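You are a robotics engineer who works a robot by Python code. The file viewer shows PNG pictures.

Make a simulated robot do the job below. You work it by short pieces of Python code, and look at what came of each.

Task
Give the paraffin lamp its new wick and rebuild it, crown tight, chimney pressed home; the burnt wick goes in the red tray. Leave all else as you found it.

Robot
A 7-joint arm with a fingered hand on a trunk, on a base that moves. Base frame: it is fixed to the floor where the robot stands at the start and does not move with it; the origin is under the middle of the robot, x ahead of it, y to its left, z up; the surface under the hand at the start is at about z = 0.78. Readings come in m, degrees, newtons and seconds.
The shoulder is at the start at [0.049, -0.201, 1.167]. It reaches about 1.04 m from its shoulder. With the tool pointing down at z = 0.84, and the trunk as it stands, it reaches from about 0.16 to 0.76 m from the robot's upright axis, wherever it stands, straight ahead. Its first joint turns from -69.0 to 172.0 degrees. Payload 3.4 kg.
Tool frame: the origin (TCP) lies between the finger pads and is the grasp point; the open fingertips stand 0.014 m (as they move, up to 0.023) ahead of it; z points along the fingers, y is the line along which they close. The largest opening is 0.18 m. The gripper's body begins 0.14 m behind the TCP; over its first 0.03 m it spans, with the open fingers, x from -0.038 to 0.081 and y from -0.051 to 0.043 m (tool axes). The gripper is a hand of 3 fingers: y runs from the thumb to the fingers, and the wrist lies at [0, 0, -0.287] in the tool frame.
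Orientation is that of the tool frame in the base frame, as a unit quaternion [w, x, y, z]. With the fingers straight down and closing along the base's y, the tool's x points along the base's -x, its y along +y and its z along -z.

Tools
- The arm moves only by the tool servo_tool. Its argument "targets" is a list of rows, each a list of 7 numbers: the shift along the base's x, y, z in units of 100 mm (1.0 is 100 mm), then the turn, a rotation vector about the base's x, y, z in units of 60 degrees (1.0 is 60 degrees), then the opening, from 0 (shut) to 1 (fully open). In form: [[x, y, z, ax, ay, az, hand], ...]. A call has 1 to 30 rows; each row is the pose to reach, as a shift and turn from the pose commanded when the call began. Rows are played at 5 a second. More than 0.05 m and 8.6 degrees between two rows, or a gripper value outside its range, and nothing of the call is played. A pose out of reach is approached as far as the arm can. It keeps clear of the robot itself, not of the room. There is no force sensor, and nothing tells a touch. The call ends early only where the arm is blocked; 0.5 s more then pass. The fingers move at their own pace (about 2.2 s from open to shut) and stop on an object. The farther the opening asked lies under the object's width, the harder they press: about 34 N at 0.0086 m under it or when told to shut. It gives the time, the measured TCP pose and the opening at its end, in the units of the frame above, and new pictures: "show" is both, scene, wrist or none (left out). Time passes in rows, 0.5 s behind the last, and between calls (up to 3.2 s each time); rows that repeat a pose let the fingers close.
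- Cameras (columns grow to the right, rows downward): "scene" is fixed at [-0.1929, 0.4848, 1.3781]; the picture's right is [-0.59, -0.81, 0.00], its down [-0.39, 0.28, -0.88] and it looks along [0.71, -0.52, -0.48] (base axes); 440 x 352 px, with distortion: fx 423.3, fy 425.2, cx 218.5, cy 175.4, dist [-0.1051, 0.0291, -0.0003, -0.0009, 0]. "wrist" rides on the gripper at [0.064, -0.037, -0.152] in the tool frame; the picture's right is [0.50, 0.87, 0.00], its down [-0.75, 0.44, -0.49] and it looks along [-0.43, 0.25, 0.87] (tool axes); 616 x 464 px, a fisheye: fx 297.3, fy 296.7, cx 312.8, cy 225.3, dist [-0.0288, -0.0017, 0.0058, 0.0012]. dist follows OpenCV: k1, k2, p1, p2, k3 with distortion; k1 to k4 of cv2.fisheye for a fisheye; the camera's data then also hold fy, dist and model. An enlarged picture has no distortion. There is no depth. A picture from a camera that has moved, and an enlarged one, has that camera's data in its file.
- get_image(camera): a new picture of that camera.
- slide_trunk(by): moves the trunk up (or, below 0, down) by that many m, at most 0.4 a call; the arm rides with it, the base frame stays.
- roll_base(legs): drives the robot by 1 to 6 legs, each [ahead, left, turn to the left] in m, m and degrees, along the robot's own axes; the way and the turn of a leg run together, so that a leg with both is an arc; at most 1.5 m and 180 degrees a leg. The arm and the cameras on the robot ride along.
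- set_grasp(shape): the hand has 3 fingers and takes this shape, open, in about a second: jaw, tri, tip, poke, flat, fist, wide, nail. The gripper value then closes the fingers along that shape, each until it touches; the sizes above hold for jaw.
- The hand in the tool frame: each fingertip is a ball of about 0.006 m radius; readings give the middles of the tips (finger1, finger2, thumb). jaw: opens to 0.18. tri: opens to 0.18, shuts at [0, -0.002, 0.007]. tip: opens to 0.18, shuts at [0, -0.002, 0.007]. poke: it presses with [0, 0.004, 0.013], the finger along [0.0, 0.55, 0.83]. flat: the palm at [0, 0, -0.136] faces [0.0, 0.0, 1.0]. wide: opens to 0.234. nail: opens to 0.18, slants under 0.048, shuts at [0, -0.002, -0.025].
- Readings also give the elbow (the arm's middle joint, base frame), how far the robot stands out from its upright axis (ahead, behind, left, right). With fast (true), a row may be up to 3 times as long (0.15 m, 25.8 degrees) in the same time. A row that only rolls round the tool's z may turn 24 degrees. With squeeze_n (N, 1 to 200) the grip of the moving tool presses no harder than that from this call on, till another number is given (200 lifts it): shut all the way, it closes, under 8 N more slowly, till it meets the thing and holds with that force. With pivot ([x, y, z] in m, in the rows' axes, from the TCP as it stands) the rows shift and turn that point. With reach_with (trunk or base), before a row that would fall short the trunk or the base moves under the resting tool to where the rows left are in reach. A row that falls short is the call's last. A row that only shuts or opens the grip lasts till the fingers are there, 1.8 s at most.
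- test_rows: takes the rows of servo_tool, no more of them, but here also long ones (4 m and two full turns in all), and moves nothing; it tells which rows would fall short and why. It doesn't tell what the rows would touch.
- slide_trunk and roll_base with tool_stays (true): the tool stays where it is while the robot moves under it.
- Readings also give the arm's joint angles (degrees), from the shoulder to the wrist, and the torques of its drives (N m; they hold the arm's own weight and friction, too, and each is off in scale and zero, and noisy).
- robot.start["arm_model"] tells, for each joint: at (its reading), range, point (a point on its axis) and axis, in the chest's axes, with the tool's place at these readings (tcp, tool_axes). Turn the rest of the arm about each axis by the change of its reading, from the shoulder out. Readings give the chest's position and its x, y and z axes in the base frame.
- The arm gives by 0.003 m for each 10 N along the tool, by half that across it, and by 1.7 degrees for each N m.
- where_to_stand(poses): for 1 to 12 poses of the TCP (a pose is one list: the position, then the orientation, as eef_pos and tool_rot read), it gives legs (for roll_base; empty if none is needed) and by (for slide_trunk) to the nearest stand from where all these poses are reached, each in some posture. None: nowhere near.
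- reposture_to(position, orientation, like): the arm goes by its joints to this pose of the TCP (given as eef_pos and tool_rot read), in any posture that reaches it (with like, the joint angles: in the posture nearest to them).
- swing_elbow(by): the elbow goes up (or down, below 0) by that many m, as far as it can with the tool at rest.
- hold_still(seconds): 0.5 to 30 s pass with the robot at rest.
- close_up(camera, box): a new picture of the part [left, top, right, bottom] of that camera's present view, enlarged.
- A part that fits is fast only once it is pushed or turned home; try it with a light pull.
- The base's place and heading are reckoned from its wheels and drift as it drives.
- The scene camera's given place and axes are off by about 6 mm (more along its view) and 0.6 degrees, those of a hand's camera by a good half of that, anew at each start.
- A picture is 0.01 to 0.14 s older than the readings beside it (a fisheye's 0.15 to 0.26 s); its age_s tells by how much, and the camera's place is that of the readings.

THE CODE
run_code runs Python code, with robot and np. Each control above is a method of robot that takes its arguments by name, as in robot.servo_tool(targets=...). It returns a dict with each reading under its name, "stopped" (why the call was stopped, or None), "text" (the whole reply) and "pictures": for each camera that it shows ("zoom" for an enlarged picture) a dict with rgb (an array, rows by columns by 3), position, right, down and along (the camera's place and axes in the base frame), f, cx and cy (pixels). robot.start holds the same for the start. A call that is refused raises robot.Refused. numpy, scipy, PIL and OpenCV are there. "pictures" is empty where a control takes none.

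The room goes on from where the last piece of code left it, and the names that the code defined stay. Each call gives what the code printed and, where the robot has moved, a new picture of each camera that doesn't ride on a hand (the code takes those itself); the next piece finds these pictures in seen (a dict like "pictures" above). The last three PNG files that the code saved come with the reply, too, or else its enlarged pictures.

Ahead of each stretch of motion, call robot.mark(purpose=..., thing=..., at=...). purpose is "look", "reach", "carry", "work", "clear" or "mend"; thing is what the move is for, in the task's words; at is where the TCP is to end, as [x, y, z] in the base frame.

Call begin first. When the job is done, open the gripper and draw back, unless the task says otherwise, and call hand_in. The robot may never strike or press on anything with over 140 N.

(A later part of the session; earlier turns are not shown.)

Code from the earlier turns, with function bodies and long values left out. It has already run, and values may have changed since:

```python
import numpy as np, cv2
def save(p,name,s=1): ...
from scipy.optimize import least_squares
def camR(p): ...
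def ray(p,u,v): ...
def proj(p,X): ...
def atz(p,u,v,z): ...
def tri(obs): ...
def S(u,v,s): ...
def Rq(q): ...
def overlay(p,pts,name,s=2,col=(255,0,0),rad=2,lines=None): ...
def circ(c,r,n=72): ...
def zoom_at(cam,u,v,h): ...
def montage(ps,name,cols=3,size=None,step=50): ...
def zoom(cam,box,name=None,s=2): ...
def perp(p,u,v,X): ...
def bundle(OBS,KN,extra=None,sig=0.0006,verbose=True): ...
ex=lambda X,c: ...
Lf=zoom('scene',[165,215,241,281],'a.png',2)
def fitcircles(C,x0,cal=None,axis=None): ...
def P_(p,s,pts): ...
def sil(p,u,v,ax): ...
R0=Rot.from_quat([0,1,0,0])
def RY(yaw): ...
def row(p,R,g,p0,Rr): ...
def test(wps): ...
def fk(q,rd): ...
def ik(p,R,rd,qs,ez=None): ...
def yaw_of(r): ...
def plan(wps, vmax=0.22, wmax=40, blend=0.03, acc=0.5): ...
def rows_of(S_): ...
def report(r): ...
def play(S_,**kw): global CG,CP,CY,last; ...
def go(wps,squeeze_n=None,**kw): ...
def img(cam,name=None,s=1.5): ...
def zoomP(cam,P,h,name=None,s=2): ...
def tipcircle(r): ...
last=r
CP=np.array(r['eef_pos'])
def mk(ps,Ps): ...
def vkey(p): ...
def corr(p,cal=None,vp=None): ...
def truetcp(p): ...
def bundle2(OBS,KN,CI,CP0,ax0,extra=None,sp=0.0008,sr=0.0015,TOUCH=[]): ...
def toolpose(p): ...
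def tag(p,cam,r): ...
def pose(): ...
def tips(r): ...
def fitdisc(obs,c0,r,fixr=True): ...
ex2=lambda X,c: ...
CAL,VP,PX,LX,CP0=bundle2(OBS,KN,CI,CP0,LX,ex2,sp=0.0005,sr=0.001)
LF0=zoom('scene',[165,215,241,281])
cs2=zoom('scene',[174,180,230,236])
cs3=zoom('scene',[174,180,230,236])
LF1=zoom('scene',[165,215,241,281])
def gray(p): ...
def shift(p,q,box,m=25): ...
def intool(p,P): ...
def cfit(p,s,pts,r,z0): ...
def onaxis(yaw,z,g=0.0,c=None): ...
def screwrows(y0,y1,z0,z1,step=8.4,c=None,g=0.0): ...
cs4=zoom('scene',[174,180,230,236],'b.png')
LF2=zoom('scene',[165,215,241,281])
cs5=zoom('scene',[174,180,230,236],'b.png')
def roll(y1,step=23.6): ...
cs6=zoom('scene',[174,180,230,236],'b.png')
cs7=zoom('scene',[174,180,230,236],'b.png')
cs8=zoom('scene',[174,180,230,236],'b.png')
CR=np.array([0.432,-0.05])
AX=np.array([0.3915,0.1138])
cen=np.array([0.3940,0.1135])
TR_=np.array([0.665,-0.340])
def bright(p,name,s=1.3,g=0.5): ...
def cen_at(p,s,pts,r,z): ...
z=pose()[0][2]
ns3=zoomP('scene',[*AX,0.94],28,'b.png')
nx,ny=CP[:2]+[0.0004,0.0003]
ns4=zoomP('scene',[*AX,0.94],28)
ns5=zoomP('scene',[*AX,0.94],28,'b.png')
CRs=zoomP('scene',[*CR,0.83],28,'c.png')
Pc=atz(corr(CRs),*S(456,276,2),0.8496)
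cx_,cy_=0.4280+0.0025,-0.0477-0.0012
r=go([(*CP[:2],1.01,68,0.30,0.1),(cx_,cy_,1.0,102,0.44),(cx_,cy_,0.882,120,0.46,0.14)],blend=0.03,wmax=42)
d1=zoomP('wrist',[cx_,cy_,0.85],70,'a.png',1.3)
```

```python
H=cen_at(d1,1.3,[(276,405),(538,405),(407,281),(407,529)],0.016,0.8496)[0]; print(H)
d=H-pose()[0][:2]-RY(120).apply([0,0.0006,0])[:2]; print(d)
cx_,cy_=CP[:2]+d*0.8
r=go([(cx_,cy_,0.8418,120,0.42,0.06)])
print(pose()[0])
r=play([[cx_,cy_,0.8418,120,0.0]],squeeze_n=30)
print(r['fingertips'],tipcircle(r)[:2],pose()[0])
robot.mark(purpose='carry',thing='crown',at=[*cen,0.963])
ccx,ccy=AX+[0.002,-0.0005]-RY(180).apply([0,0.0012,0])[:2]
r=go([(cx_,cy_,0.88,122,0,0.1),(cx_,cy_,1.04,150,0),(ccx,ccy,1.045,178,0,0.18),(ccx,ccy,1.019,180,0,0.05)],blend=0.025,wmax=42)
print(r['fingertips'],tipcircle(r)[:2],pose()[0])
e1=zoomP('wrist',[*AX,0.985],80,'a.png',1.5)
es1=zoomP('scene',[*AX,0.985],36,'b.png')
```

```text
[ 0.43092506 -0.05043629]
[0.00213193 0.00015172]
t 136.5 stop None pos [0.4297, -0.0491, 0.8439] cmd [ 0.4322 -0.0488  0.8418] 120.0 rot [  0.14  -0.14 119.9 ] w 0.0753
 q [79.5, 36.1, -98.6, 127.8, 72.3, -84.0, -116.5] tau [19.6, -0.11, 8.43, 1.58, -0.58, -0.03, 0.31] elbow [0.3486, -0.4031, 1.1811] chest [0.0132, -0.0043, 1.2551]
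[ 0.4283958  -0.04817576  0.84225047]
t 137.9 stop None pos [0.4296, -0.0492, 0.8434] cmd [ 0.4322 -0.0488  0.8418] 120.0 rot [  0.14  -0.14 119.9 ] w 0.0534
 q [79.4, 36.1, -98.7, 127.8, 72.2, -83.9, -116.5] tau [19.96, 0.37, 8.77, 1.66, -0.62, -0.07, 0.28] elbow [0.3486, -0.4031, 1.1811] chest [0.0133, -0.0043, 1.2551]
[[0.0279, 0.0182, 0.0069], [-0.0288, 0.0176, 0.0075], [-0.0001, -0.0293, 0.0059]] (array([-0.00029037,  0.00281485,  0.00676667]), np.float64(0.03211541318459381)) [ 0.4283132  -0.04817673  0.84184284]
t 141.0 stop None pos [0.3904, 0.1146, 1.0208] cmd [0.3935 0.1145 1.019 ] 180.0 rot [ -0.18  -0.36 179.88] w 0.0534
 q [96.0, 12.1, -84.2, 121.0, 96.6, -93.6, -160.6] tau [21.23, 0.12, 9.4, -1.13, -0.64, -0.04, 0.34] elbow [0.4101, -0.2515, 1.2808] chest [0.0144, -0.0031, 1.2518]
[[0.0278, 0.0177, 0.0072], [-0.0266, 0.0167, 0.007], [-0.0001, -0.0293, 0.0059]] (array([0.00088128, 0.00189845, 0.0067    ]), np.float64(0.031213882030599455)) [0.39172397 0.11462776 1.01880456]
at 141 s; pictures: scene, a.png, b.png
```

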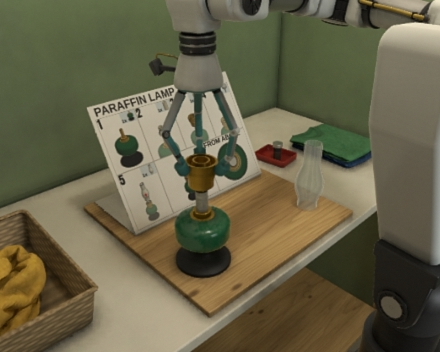

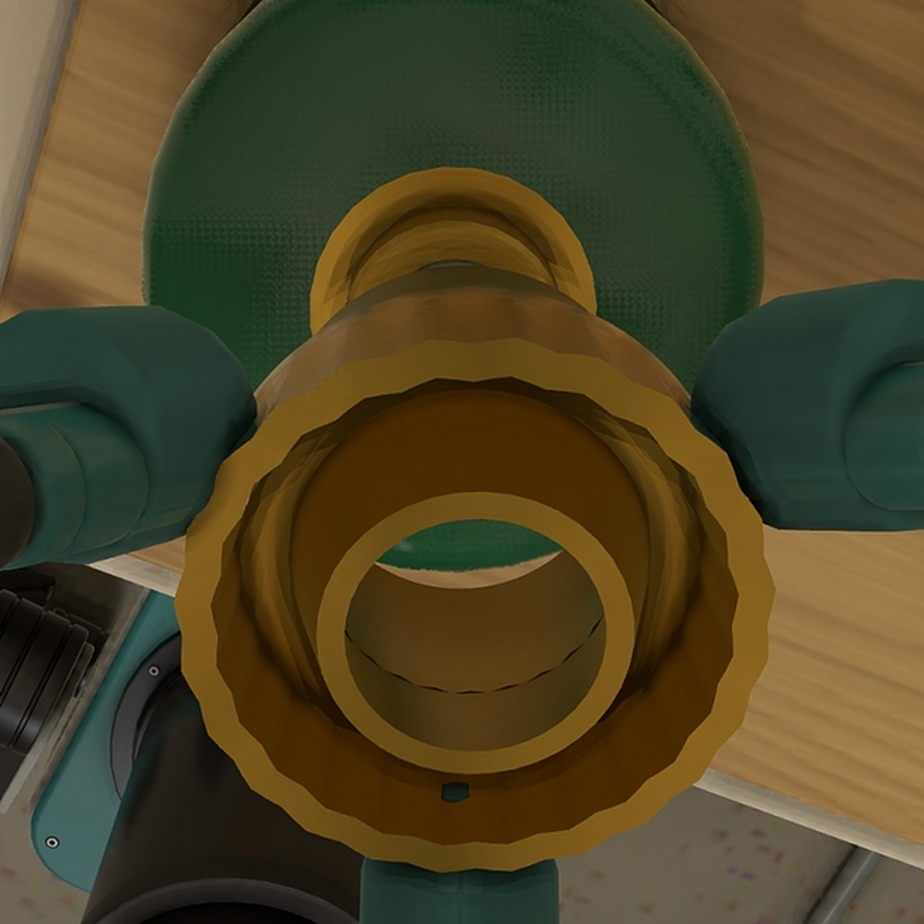

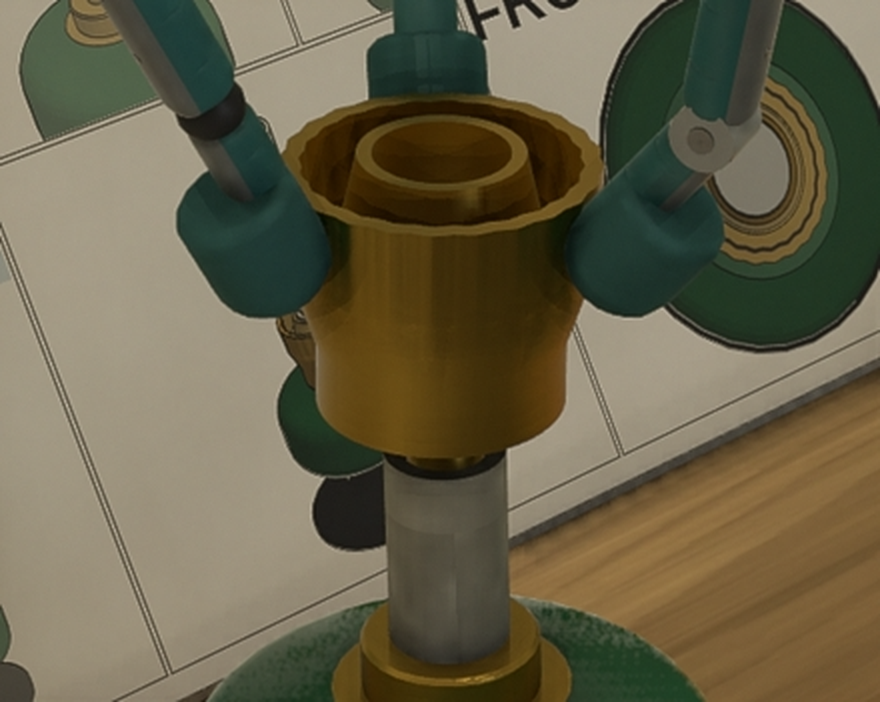

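```python
def fitbody(parts,c0,verbose=True):
    # parts: (dz from the reference circle, radius, observations)
    O=[];D=[];DZ=[];RR=[]
    for dz,r_,obs in parts:
        for p,u,v in obs:
            o,d=ray(corr(p),u,v); O.append(o);D.append(d);DZ.append(dz);RR.append(r_)
    O,D,DZ,RR=map(np.array,(O,D,DZ,RR))
    def f(x):
        n=np.array([x[3],x[4],1.]); n/=np.linalg.norm(n); C=x[:3]+DZ[:,None]*n
        t=((C-O)@n)/(D@n); P=O+D*t[:,None]
        return (np.linalg.norm(P-C,axis=1)-RR)*1000
    s=least_squares(f,np.r_[c0,0,0],x_scale=[.001]*3+[.03]*2,loss='soft_l1',f_scale=0.3); x=s.x
    if verbose: print('centre',np.round(x[:3],4),'lean',np.round(np.degrees(np.arctan(x[3:5])),2),'rms',round(float(np.sqrt(np.mean(s.fun**2))),2))
    return x
cb=fitbody([(0,0.016,P_(es1,2,[(355,153),(528,151),(441,115),(442,190)])+P_(e1,1.5,[(317,632),(634,632),(475,492),(475,773)])),
 (-0.0022,0.0304,P_(es1,2,[(281,165),(602,160)])+P_(e1,1.5,[(176,598),(775,590),(430,868),(510,869),(440,340),(515,341)])),
 (-0.0518,0.0243,P_(es1,2,[(317,405),(566,403),(442,457),(370,443),(515,442)])+P_(e1,1.5,[(470,264),(400,277),(345,305),(545,283),(595,317)]))],[0.391,0.114,1.027])
fl=cen_at(e1,1.5,[(311,300),(597,298),(454,166),(355,203),(553,203)],0.0241,0.9100); print('flange',fl)
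print('bottom',cb[:2]-0.0518*cb[3:5],'in tool',intool(e1,cb[:3])*1000)
```

```text
centre [0.3923 0.1126 1.0268] lean [-0.37 -1.41] rms 0.36
flange (array([0.39217719, 0.11503348]), 0.24)
bottom [0.39263839 0.11388681] in tool [ 0.58274892  1.99244281 -8.02866717]
at 141 s; pictures: none, as the robot has not moved
```

```python
def tie(p,found,true):
    e=VP.get(vkey(p),np.zeros(6)).copy(); e[3:5]+=np.array(true)-np.array(found); VP[vkey(p)]=e
tie(e1,fl[0],AX)
parts=[(0,0.016,P_(es1,2,[(355,153),(528,151),(441,115),(442,190)])+P_(e1,1.5,[(317,632),(634,632),(475,492),(475,773)])),
 (-0.0022,0.0304,P_(es1,2,[(281,165),(602,160)])+P_(e1,1.5,[(176,598),(775,590),(430,868),(510,869),(440,340),(515,341)])),
 (-0.0518,0.0243,P_(es1,2,[(317,405),(566,403),(442,457),(370,443),(515,442)])+P_(e1,1.5,[(470,264),(400,277),(345,305),(545,283),(595,317)]))]
cb=fitbody(parts,[0.391,0.114,1.027])
print('bottom',cb[:2]-0.0518*cb[3:5],'AX',AX)
print(sil(es1,*S(441.5,152,2),AX),sil(es1,*S(441.5,404,2),AX),sil(es1,*S(445.5,455,2),AX))
```

```text
centre [0.3917 0.1118 1.0269] lean [-0.26 -1.36] rms 0.56
bottom [0.39195691 0.11307067] AX [0.3915 0.1138]
(np.float64(1.0273), -0.0007) (np.float64(0.9732), 0.0006) (np.float64(0.9618), 0.0001)
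at 141 s; pictures: none, as the robot has not moved
```

```python
ccx,ccy=CP[:2]+[-0.0005,0.0009]
r=go([(ccx,ccy,1.008,180,0,0.04),(ccx,ccy,0.975,180,0,0.03)],blend=0.003)
print(r['fingertips'],pose()[0])
e2=zoomP('wrist',[*AX,0.97],80,'a.png',1.3)
es2=zoomP('scene',[*AX,0.95],32,'b.png')
```

```text
t 143.0 stop None pos [0.3905, 0.1162, 0.9763] cmd [0.393  0.1154 0.975 ] 180.0 rot [ -0.18  -0.36 179.88] w 0.0535
 q [92.4, 12.0, -88.1, 121.6, 91.2, -91.4, -160.3] tau [21.39, -0.37, 9.57, -0.29, -0.61, -0.1, 0.34] elbow [0.4098, -0.2499, 1.2562] chest [0.0143, -0.0033, 1.2519]
[[0.0278, 0.0177, 0.0072], [-0.0266, 0.0167, 0.007], [-0.0001, -0.0293, 0.0059]] [0.39017689 0.11691459 0.97681221]
at 143 s; pictures: scene, a.png, b.png
```

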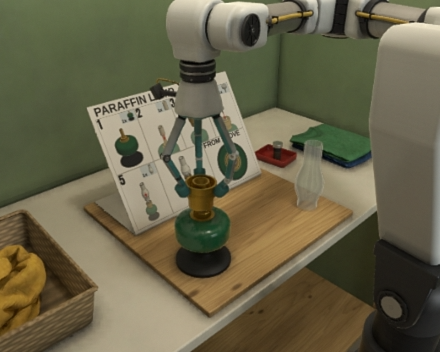

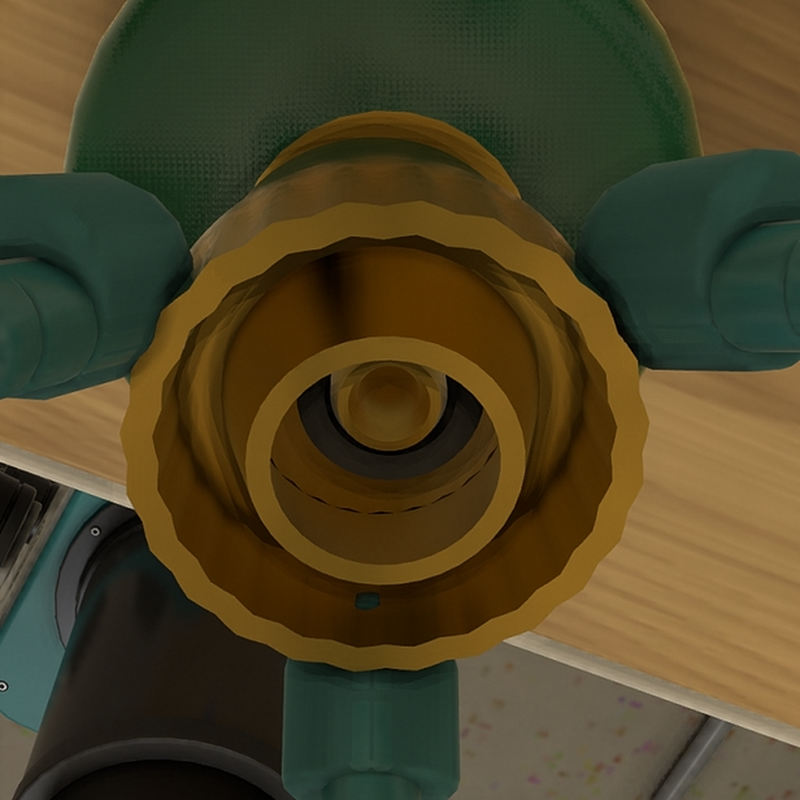

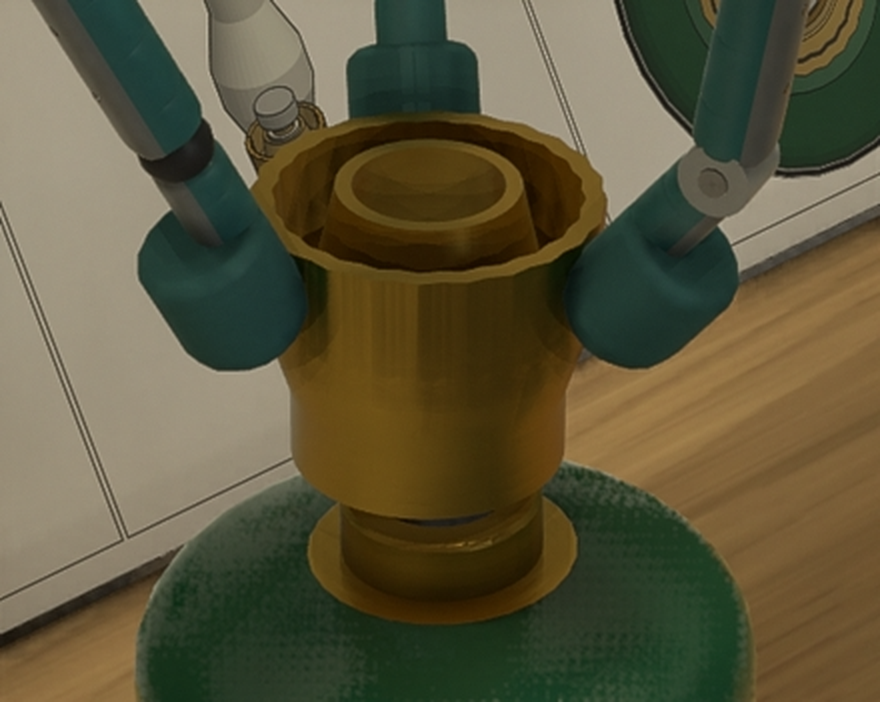

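```python
tb=cen_at(e2,1.3,[(338,405),(438,405),(388,451),(388,362)],0.0066,0.9653); fl=cen_at(e2,1.3,[(388,111),(310,132),(466,133),(262,178),(513,180)],0.0241,0.9100); print('tube',tb,'flange',fl)
tie(e2,tb[0],AX)
parts=[(0,0.016,P_(es2,2,[(333,186),(524,183),(428,139),(429,230)])+P_(e2,1.3,[(246,461),(526,461),(386,337),(386,585)])),
 (-0.0022,0.0304,P_(es2,2,[(250,199),(607,195)])+P_(e2,1.3,[(120,432),(650,424),(345,669),(416,670),(355,202),(421,203)])),
 (-0.0518,0.0243,P_(es2,2,[(291,458),(565,456),(428,518),(350,503),(510,501)])+P_(e2,1.3,[(382,137),(320,148),(445,152)]))]
cb=fitbody(parts,[0.391,0.114,0.985])
print('bottom',cb[:2]-0.0518*cb[3:5],'AX',AX,'intool',intool(e2,cb[:3]-np.r_[VP[vkey(e2)][3:]])*1000)
print(sil(es2,*S(428.5,184,2),AX),sil(es2,*S(428,457,2),AX),sil(es2,*S(443,550,2),AX))
```

```text
tube (array([0.3899313 , 0.11397125]), 0.34) flange (array([0.39057561, 0.1138667 ]), 0.07)
centre [0.3918 0.1146 0.9835] lean [-0.47 -1.21] rms 0.27
bottom [0.39222984 0.11568343] AX [0.3915 0.1138] intool [ 0.05003971  2.13730986 -6.71666243]
(np.float64(0.9832), 0.0008) (np.float64(0.9282), 0.0021) (np.float64(0.9085), -0.0)
at 143 s; pictures: none, as the robot has not moved
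```

```python
ccx,ccy=CP[:2]+[-0.0005,-0.0015]
r=go([(ccx,ccy,0.970,180,0,0.02),(ccx,ccy,0.9578,180,0,0.02)],blend=0.002)
print(r['fingertips'],pose()[0])
e3=zoomP('wrist',[*AX,0.96],75,'a.png',1.2)
es3=zoom('scene',[174,180,230,236],'b.png'); LF3=zoom('scene',[165,215,241,281])
print('foot',shift(LF0,LF3,(66,230,376,340),10))
print('cone front vs 420deg',shift(cs6,es3,(200,74,250,90),25))
```

```text
t 144.5 stop None pos [0.3904, 0.1153, 0.9601] cmd [0.3925 0.1139 0.9578] 180.0 rot [ -0.18  -0.18 179.89] w 0.0538
 q [91.0, 12.3, -89.7, 121.9, 89.1, -90.6, -160.2] tau [19.93, -0.81, 7.2, -0.61, -0.13, -0.41, 0.26] elbow [0.4129, -0.2488, 1.2467] chest [0.0141, -0.003, 1.2519]
[[0.0278, 0.0177, 0.0072], [-0.0269, 0.0156, 0.0064], [0.0005, -0.0304, 0.0054]] [0.39107116 0.11512766 0.96056657]
foot [2.19 0.32 1.  ]
cone front vs 420deg [-0.17 -6.87  0.9 ]
at 145 s; pictures: scene, a.png, b.png
```

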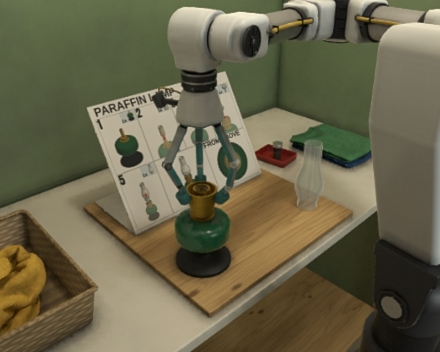

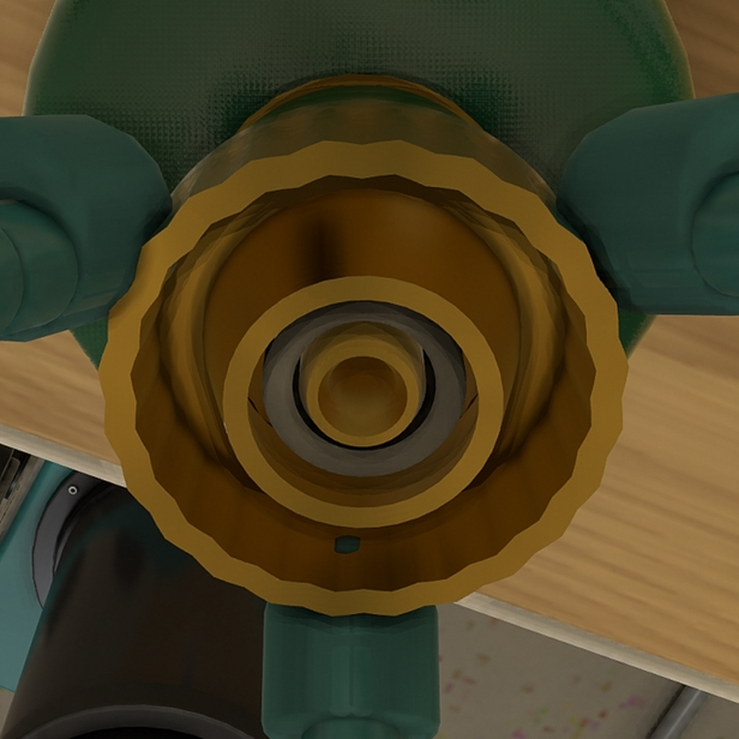

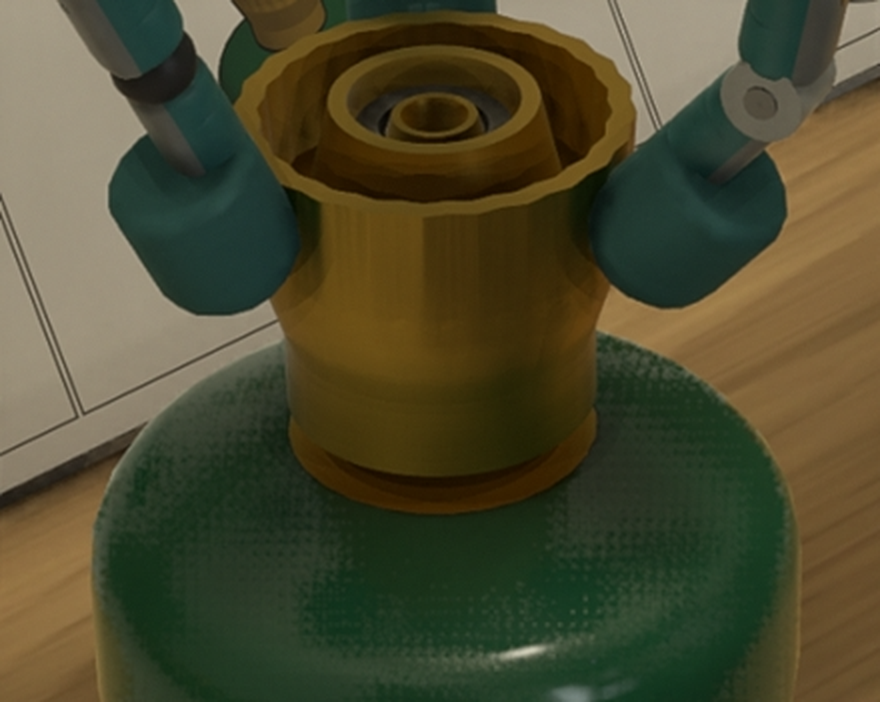

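```python
P=atz(corr(e3),*S(362,402,1.2),0.9653); print(np.round(intool(e3,P)*1000,1))
CO=np.array([0.0016,-0.0009]); ct=np.array([0.0,0.0013,0])
robot.mark(purpose='work',thing='crown',at=[*cen,0.953])
r=play(screwrows(180,60,0.9580,0.9570))
def status(ref=None):
    p=zoom('scene',[174,180,230,236]); LF3=zoom('scene',[165,215,241,281])
    s_=shift(cs2,p,(200,84,250,100),25); f_=shift(LF0,LF3,(66,230,376,340),15)
    print('foot',f_,'cone',s_,'height mm',round(-(s_[1]-0.3)/2.85,2)); return p
es4=status(); save(es4,'b.png',2)
```

```text
[-0.1  1.  -4.7]
t 148.1 stop None pos [0.3911, 0.115, 0.9593] cmd [0.3942 0.1122 0.957 ] 60.0 rot [ 0.24 -0.12 60.1 ] w 0.0536
 q [89.9, 12.6, -89.0, 121.6, 88.6, -91.4, -41.1] tau [20.72, -0.19, 6.69, -0.26, -0.11, -1.12, 0.34] elbow [0.4106, -0.252, 1.2399] chest [0.0122, -0.0013, 1.2506]
foot [2.25 0.24 1.  ] cone [  1.88 -14.05   0.98] height mm 5.04
at 148 s; pictures: scene, b.png
```

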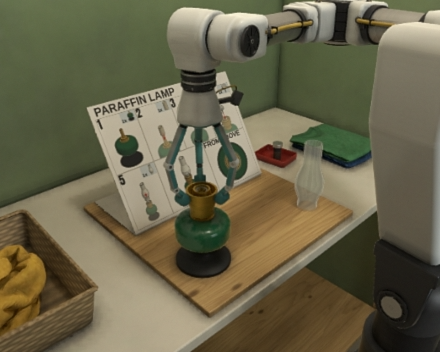

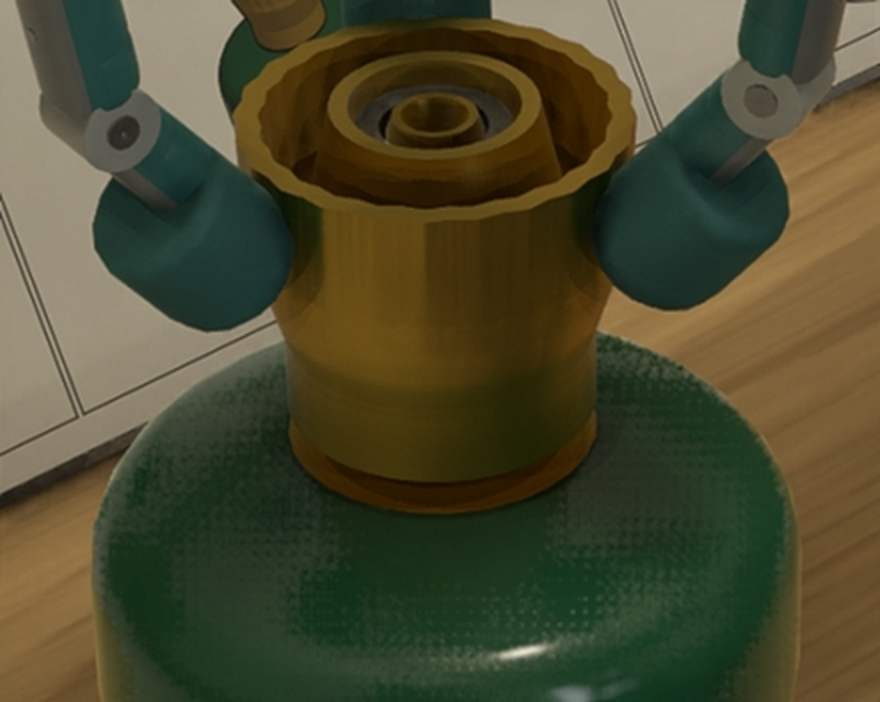

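```python
CO=np.array([0.0016,-0.0003])
r=play(screwrows(60,-148,0.9572,0.9556))
es5=status()
cen=AX+CO
r=play([[*cen,0.9572,-148,0.36],[*cen,0.9572,-148,0.41]])
r=play(roll(185))
print(pose()[0])
r=play([onaxis(185,0.9572,0.0,c=ct*0.5)],squeeze_n=30)
print(r['fingertips'],tipcircle(r)[:2],pose()[0])
es6=status(); save(es6,'b.png',2)
```

```text
t 154.2 stop None pos [0.3903, 0.1147, 0.9572] cmd [0.3924 0.1146 0.9556] -148.0 rot [   0.     -0.31 -147.84] w 0.054
 q [88.6, 12.0, -87.9, 121.6, 87.9, -93.1, 167.4] tau [21.17, -2.04, 8.94, -0.71, -0.64, 0.7, 0.39] elbow [0.4116, -0.2488, 1.2321] chest [0.0139, -0.0032, 1.2508]
foot [2.26 0.28 1.  ] cone [ 6.98 20.81  0.82] height mm -7.2
t 155.6 stop None pos [0.3911, 0.1139, 0.9578] cmd [0.3931 0.1135 0.9572] -148.0 rot [   0.     -0.15 -147.84] w 0.0741
 q [88.6, 12.3, -87.8, 121.7, 87.9, -93.0, 167.1] tau [21.6, -0.64, 9.0, 0.05, -0.51, -0.07, 0.33] elbow [0.4119, -0.2539, 1.2316] chest [0.0137, -0.0033, 1.2508]
t 160.0 stop None pos [0.391, 0.1137, 0.9572] cmd [0.3931 0.1135 0.9572] 185.0 rot [  -0.53   -0.18 -175.18] w 0.0737
 q [90.9, 12.2, -90.2, 121.4, 89.1, -90.4, -165.7] tau [22.04, -0.95, 9.74, -0.22, -0.45, -0.13, 0.35] elbow [0.4114, -0.25, 1.2466] chest [0.0136, -0.0026, 1.2529]
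[0.39070716 0.1124386  0.95665083]
t 161.4 stop None pos [0.3922, 0.1141, 0.9571] cmd [0.393  0.1141 0.9572] 185.0 rot [  -0.53   -0.18 -175.3 ] w 0.0532
 q [90.8, 12.1, -90.2, 121.4, 89.1, -90.3, -165.5] tau [22.35, -0.4, 9.3, -0.41, -0.33, -0.86, 0.36] elbow [0.4135, -0.2503, 1.2456] chest [0.0126, -0.0019, 1.2525]
[[0.0279, 0.0165, 0.0066], [-0.0274, 0.0162, 0.0063], [-0.0001, -0.031, 0.0057]] (array([0.00033465, 0.00074642, 0.0062    ]), np.float64(0.03174939289804752)) [0.39060541 0.11556161 0.95666069]
foot [2.25 0.26 1.  ] cone [ 7.31 20.81  0.83] height mm -7.2
at 161 s; pictures: scene, b.png
```

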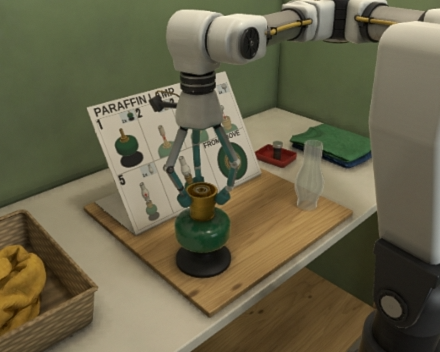

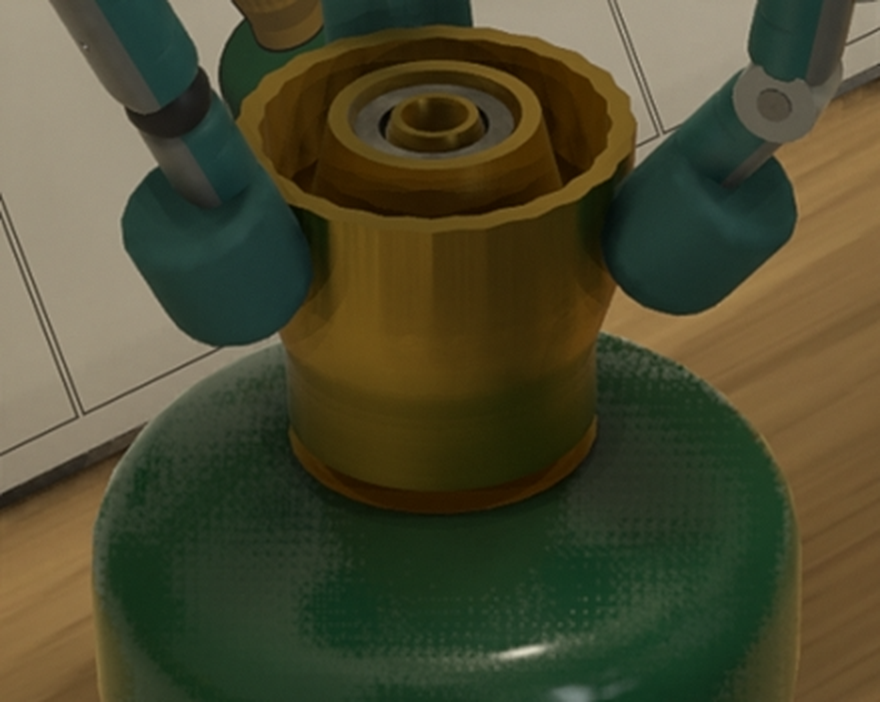

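```python
def prof(p,x0=208,x1=226,y0=70,y1=102):
    a=np.asarray(p['rgb']).astype(float)[:,x0:x1,0].mean(1); return a
def edge(p,y0=70,y1=104):
    a=prof(p); g=np.diff(a)[y0:y1]; i=g.argmin(); return y0+i+0.5*(g[i-1]-g[i+1])/(g[i-1]-2*g[i]+g[i+1])
print([(n,round(edge(p),2)) for n,p in dict(cs2=cs2,cs3=cs3,cs4=cs4,cs5=cs5,cs6=cs6,cs7=cs7,cs8=cs8,es3=es3,es4=es4,es6=es6).items()])
r=play(screwrows(185,-148,0.9566,0.9537))
print(r['fingertips'],tipcircle(r)[:2],pose()[0])
es7=zoom('scene',[174,180,230,236],'b.png'); LF3=zoom('scene',[165,215,241,281])
print('foot',shift(LF0,LF3,(66,230,376,340),15),'edge',edge(es7))
```

```text
[('cs2', np.float64(92.75)), ('cs3', np.float64(91.01)), ('cs4', np.float64(88.32)), ('cs5', np.float64(85.07)), ('cs6', np.float64(82.93)), ('cs7', np.float64(79.92)), ('cs8', np.float64(77.02)), ('es3', np.float64(86.03)), ('es4', np.float64(78.75)), ('es6', np.float64(83.6))]
t 170.7 stop None pos [0.3906, 0.1148, 0.954] cmd [0.3924 0.1146 0.9537] -148.0 rot [   0.     -0.15 -147.84] w 0.0537
 q [87.6, 12.2, -87.8, 121.7, 87.1, -93.5, 167.2] tau [22.54, -0.03, 9.95, -0.29, -0.51, -0.58, 0.4] elbow [0.4112, -0.249, 1.2281] chest [0.0141, -0.002, 1.2512]
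[[0.0284, 0.016, 0.007], [-0.0275, 0.0159, 0.0067], [-0.0004, -0.0305, 0.0063]] (array([0.00047652, 0.00112583, 0.00666667]), np.float64(0.03163797750074009)) [0.39117003 0.11407533 0.95387876]
foot [2.38 0.27 1.  ] edge 82.1475
at 171 s; pictures: scene, b.png
```

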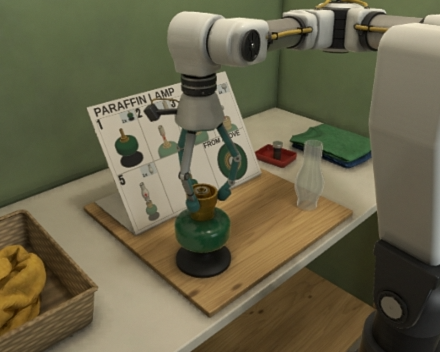

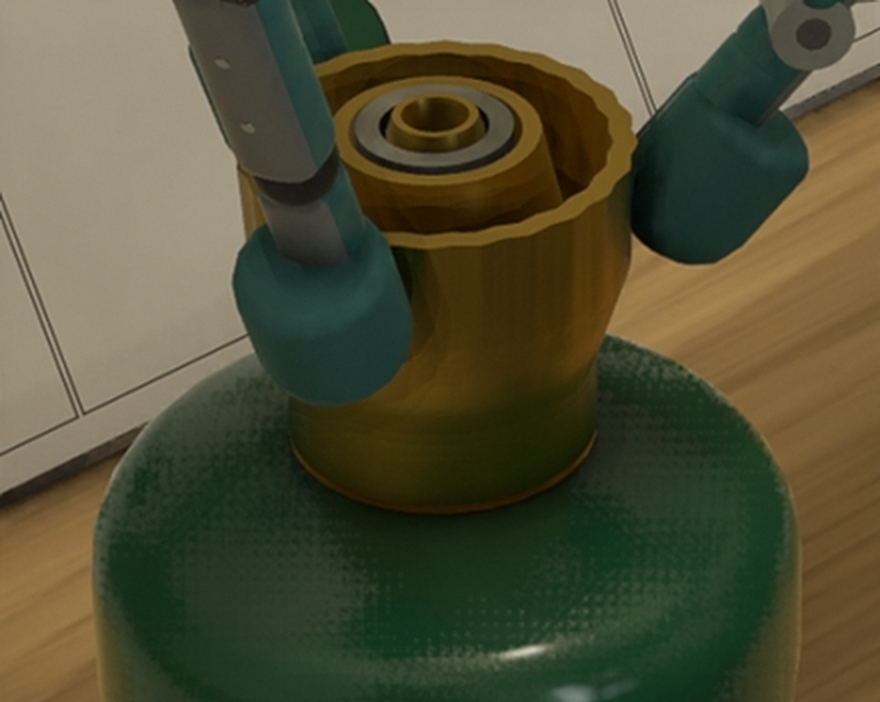

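```python
print('edge',edge(es7,87,100))
from scipy.ndimage import map_coordinates, gaussian_filter
def radial(p,c,z,r0,r1,angs,ch=0,sign=1):
    a=gaussian_filter(np.asarray(p['rgb']).astype(float)[:,:,ch],0.6); rs=np.linspace(r0,r1,161); q=corr(p); out=[]
    for t in np.radians(angs):
        uv=proj(q,np.c_[c[0]+rs*np.cos(t),c[1]+rs*np.sin(t),np.full(len(rs),z)])
        v=map_coordinates(a,[uv[:,1],uv[:,0]],order=3,mode='nearest'); g=np.diff(v)*sign; i=g.argmax()
        lo,hi=max(0,i-14),min(len(g),i+15); w=np.clip(g[lo:hi],0,None)**2; out.append((w*rs[lo:hi]).sum()/w.sum())
    return np.array(out)
def phase(angs,rr,N):
    t=np.radians(angs); tt=(t-t.mean())/np.ptp(t); A=np.c_[np.cos(N*t),np.sin(N*t),np.vander(tt,7)]
    s=np.linalg.lstsq(A,rr,rcond=None)[0]; return round(float(np.degrees(np.arctan2(s[1],s[0]))/N%(360/N)),2),round(float(np.hypot(*s[:2])*1000),3)
angs=np.arange(80,215,0.5)
rr=radial(LF0,[0.3917,0.1146],0.798,0.054,0.062,angs)
print([(N,phase(angs,rr,N)[1]) for N in (16,20,24,28,30,32,36,40,48)])
for n,p,c in (('Lf',Lf,[0.3917,0.1146]),('LF0',LF0,[0.3917,0.1146]),('LF1',LF1,AX),('LF2',LF2,AX),('now',LF3,AX)):
    rr=radial(p,c,0.798,0.054,0.062,angs); print(n,[phase(angs,rr,N) for N in (24,28,32)])
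```

```text
edge 91.5521327014218
[(16, 0.003), (20, 0.002), (24, 0.007), (28, 0.02), (30, 0.006), (32, 0.102), (36, 0.02), (40, 0.007), (48, 0.012)]
Lf [(12.11, 0.006), (6.59, 0.022), (7.24, 0.102)]
LF0 [(12.19, 0.007), (6.36, 0.02), (7.19, 0.102)]
LF1 [(14.68, 0.005), (7.75, 0.017), (8.22, 0.094)]
LF2 [(12.45, 0.006), (7.52, 0.018), (8.21, 0.089)]
now [(14.64, 0.003), (7.11, 0.021), (8.18, 0.095)]
at 171 s; pictures: none, as the robot has not moved
```

```python
def check(name=None):
    p=zoom('scene',[174,180,230,236]); L=zoom('scene',[165,215,241,281])
    f_=shift(LF0,L,(66,230,376,340),15); rr=radial(L,AX,0.798,0.054,0.062,angs)
    print('  foot',f_,'lamp phase',phase(angs,rr,32),'edge',round(edge(p,87,100),2),'tau7',last['joint torques'][6],'yaw',round(np.degrees((pose()[1]*R0.inv()).as_rotvec()[2]),2))
    if name: save(p,name,2)
    return p
r=play([[*cen,0.9545,-148,0.36],[*cen,0.9545,-148,0.41]])
r=play(roll(-35))
r=play([onaxis(-35,0.9540,0.0,c=ct*0.5)],squeeze_n=34)
print(r['fingertips'],tipcircle(r)[:2],pose()[0]); check()
S_=screwrows(-35,-85,0.9500,0.9492)
r=play(S_); check('b.png')
f1=zoomP('wrist',[*AX,0.96],75,'a.png',1.2)
```

```text
t 172.1 stop None pos [0.3916, 0.113, 0.9553] cmd [0.3931 0.1135 0.9545] -148.0 rot [  -0.15    0.   -147.95] w 0.0736
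 q [87.7, 12.4, -87.6, 121.7, 87.3, -93.5, 167.2] tau [21.69, -1.5, 9.15, 0.16, -0.5, -0.1, 0.34] elbow [0.4123, -0.2533, 1.2236] chest [0.0143, -0.0022, 1.2512]
t 173.7 stop None pos [0.3914, 0.1135, 0.9553] cmd [0.3931 0.1135 0.9545] -35.0 rot [  0.12   0.23 -35.02] w 0.0737
 q [88.9, 12.4, -88.5, 121.6, 88.0, -92.3, 54.2] tau [21.58, -1.02, 9.22, -0.4, -0.39, -0.19, 0.3] elbow [0.4162, -0.2502, 1.2283] chest [0.0143, -0.0023, 1.2509]
t 175.2 stop None pos [0.391, 0.1129, 0.953] cmd [0.3927 0.113  0.954 ] -35.0 rot [  0.12   0.23 -35.02] w 0.0539
 q [88.7, 12.4, -88.7, 121.9, 87.7, -92.2, 54.4] tau [22.47, -0.9, 10.66, -0.54, -1.21, 0.41, 0.39] elbow [0.4108, -0.251, 1.232] chest [0.0143, -0.0035, 1.25]
[[0.0272, 0.0167, 0.0069], [-0.0277, 0.0173, 0.0065], [0.0001, -0.0299, 0.0058]] (array([-0.00041851,  0.00158147,  0.0064    ]), np.float64(0.031485741384307875)) [0.39063438 0.11228463 0.953851  ]
  foot [2.33 0.3  1.  ] lamp phase (8.17, 0.095) edge 91.6 tau7 0.39 yaw -35.08
t 177.0 stop None pos [0.3895, 0.1136, 0.9527] cmd [0.3918 0.1134 0.9492] -85.0 rot [  0.5   -0.13 -84.57] w 0.054
 q [87.8, 12.3, -88.5, 122.0, 86.6, -92.6, 104.2] tau [19.12, -0.77, 7.75, -1.0, -0.81, 0.37, 0.57] elbow [0.4103, -0.2505, 1.2256] chest [0.0119, -0.0018, 1.2527]
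  foot [2.36 0.28 1.  ] lamp phase (8.18, 0.097) edge 92.85 tau7 0.57 yaw -84.71
at 177 s; pictures: scene, b.png, a.png
```

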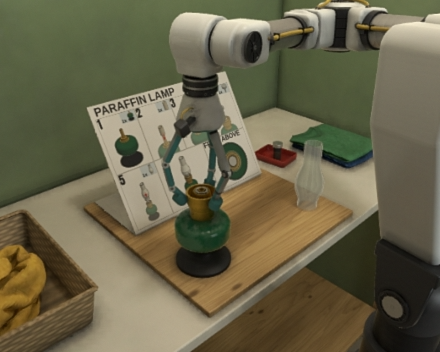

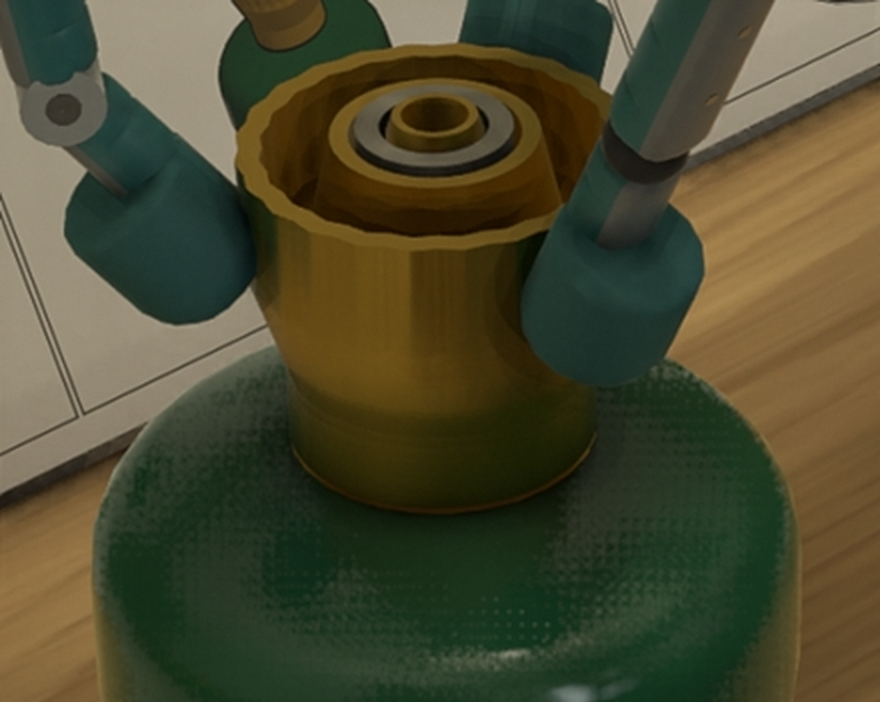

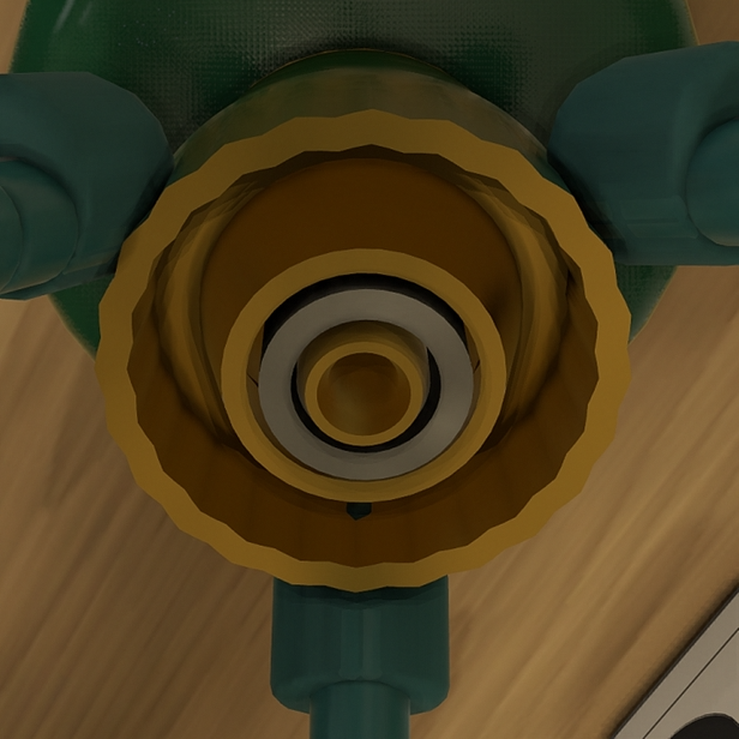

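```python
def flute(p,z=0.96):
    an=np.arange(0,360,0.5); c=cen_at(p,1.2,[(222,372),(506,372),(364,248),(364,503)],0.016,0.9622)[0]
    rr=radial(p,c,z,0.0245,0.0285,an,0,1); t=np.radians(an); A=np.c_[np.cos(24*t),np.sin(24*t),np.ones_like(t),np.cos(t),np.sin(t),np.cos(2*t),np.sin(2*t)]
    s=np.linalg.lstsq(A,rr,rcond=None)[0]; return round(float(np.degrees(np.arctan2(s[1],s[0]))/24%15),2),round(float(np.hypot(*s[:2])*1000),3)
print('flute',flute(f1))
r=play([onaxis(-87,0.9455),onaxis(-90.5,0.9452),onaxis(-94,0.9450)]); check()
f2=zoomP('wrist',[*AX,0.96],75); print('flute',flute(f2))
```

```text
flute (3.95, 0.267)
t 178.1 stop None pos [0.3894, 0.114, 0.9522] cmd [0.3918 0.1136 0.945 ] -94.0 rot [  0.64   0.   -93.49] w 0.0542
 q [87.5, 12.3, -88.4, 122.0, 86.2, -92.8, 113.0] tau [16.61, -0.63, 4.7, -1.09, -0.08, 0.23, 0.61] elbow [0.4108, -0.2516, 1.2247] chest [0.0114, -0.002, 1.2528]
  foot [2.3  0.29 1.  ] lamp phase (8.16, 0.096) edge 93.02 tau7 0.61 yaw -93.58
flute (10.04, 0.246)
at 178 s; pictures: scene, 454_zoom.png, 456_zoom.png, 458_zoom.png
```

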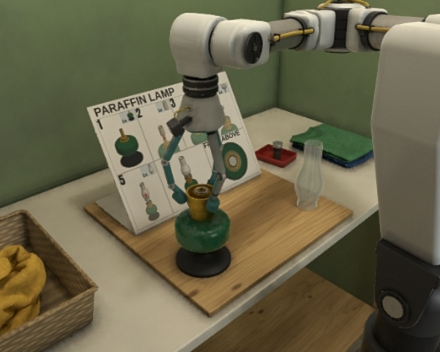

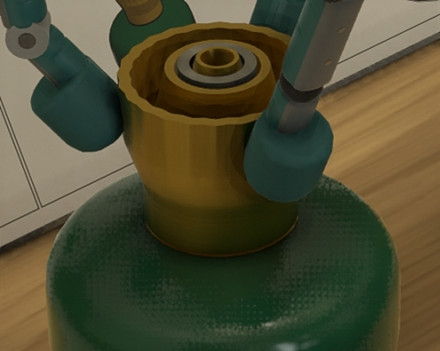

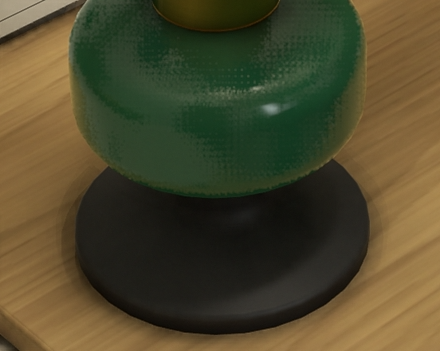

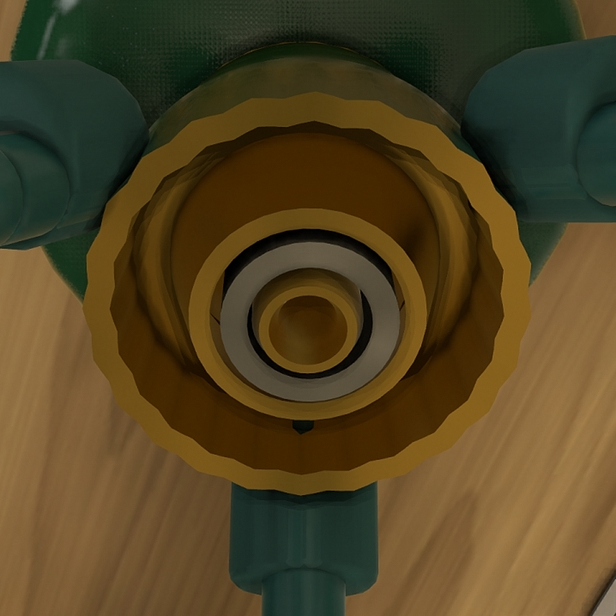

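```python
r=play([onaxis(-97.5,0.9450),onaxis(-101,0.9450)]); check()
f3=zoomP('wrist',[*AX,0.96],75); print('flute',flute(f3))
save(f3,'a.png',1)
```

```text
t 179.2 stop None pos [0.3884, 0.1138, 0.9504] cmd [0.3918 0.1137 0.945 ] -101.0 rot [  0.26  -0.13 -99.98] w 0.0543
 q [87.3, 12.1, -88.2, 121.7, 86.5, -93.2, 119.4] tau [16.37, -0.62, 5.42, -1.68, -0.41, 0.86, 0.94] elbow [0.4104, -0.2487, 1.2233] chest [0.0114, -0.0035, 1.2518]
  foot [2.23 0.29 1.  ] lamp phase (8.15, 0.094) edge 93.07 tau7 0.94 yaw -99.99
flute (14.13, 0.037)
at 179 s; pictures: scene, a.png
```

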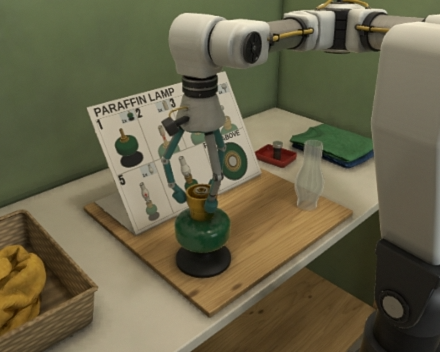

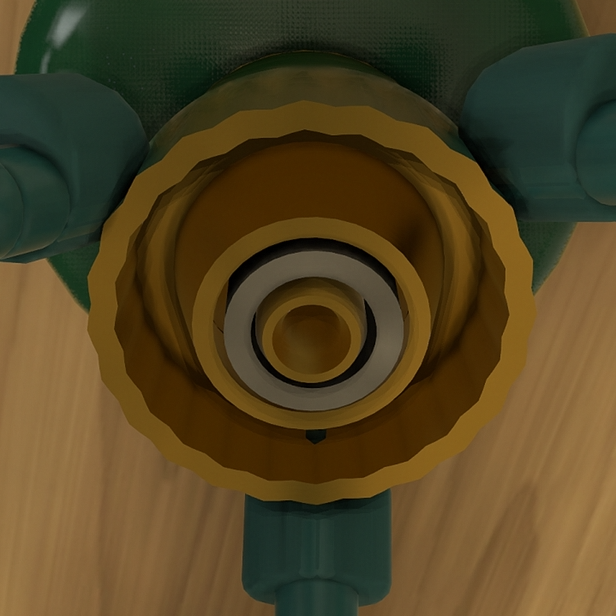

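```python
def flute2(p,c0,z=0.96):
    an=np.arange(0,360,0.5); c=np.array(c0,float)
    for it in range(3):
        rr=radial(p,c,z,0.0245,0.0285,an,0,1); t=np.radians(an); A=np.c_[np.cos(24*t),np.sin(24*t),np.ones_like(t),np.cos(t),np.sin(t),np.cos(2*t),np.sin(2*t)]
        s=np.linalg.lstsq(A,rr,rcond=None)[0]; c+=s[3:5]
    return round(float(np.degrees(np.arctan2(s[1],s[0]))/24%15),2),round(float(np.hypot(*s[:2])*1000),3),np.round(c,4)
for p,uv in ((f1,(364/1.2,375/1.2)),(f2,(308,313)),(f3,(312,323))):
    print(flute2(p,atz(corr(p),*uv,0.9622)[:2]))
```

```text
(3.96, 0.268, array([0.3908, 0.1139]))
(10.04, 0.266, array([0.3919, 0.1141]))
(7.33, 0.269, array([0.3924, 0.1132]))
at 179 s; pictures: none, as the robot has not moved
```

```python
robot.mark(purpose='clear',thing='crown',at=[*cen,1.0])
r=play([onaxis(-98,0.9515),[*cen,0.9535,-97.5,0.36],[*cen,0.954,-97.5,0.42]])
p=check('c.png'); f4=zoomP('wrist',[*AX,0.96],75); print(flute2(f4,AX))
tx,ty=0.6645,-0.339
robot.mark(purpose='reach',thing='flame spreader',at=[tx,ty,0.839])
r=go([(*cen,1.025,-92,0.42,0.12),(0.575,-0.24,1.04,-68,0.32),(tx,ty,0.97,-60,0.29),(tx,ty,0.872,-60,0.28,0.12)],blend=0.04)
print(r['fingertips'],pose()[0])
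t7=zoomP('wrist',[*TR_,0.835],55,'a.png',1.3)
ts10=zoomP('scene',[*TR_,0.84],28,'b.png')
```

```text
t 180.8 stop None pos [0.3909, 0.1144, 0.9546] cmd [0.3931 0.1135 0.954 ] -97.5 rot [ -0.26   0.   -97.38] w 0.076
 q [87.7, 12.1, -87.8, 121.5, 87.3, -93.5, 116.7] tau [21.19, -0.52, 9.15, 0.3, -0.5, -0.09, 0.32] elbow [0.4106, -0.2502, 1.2252] chest [0.0133, -0.0022, 1.2512]
  foot [2.13 0.28 1.  ] lamp phase (8.12, 0.093) edge 93.03 tau7 0.32 yaw -97.47
(7.35, 0.264, array([0.3919, 0.1139]))
t 185.8 stop None pos [0.6627, -0.3394, 0.8732] cmd [ 0.6645 -0.339   0.872 ] -60.0 rot [  0.     0.24 -60.  ] w 0.05
 q [78.8, 46.2, -82.9, 81.5, 81.4, -86.3, 5.0] tau [24.78, 1.92, 9.05, 0.75, -0.43, -0.14, 0.35] elbow [0.3151, -0.4576, 1.1911] chest [0.0142, -0.0071, 1.2519]
[[0.0285, 0.0172, 0.0077], [-0.0276, 0.0155, 0.0082], [0.0001, -0.0321, 0.0077]] [ 0.66256448 -0.33862604  0.87120895]
at 186 s; pictures: scene, c.png, a.png, b.png
```

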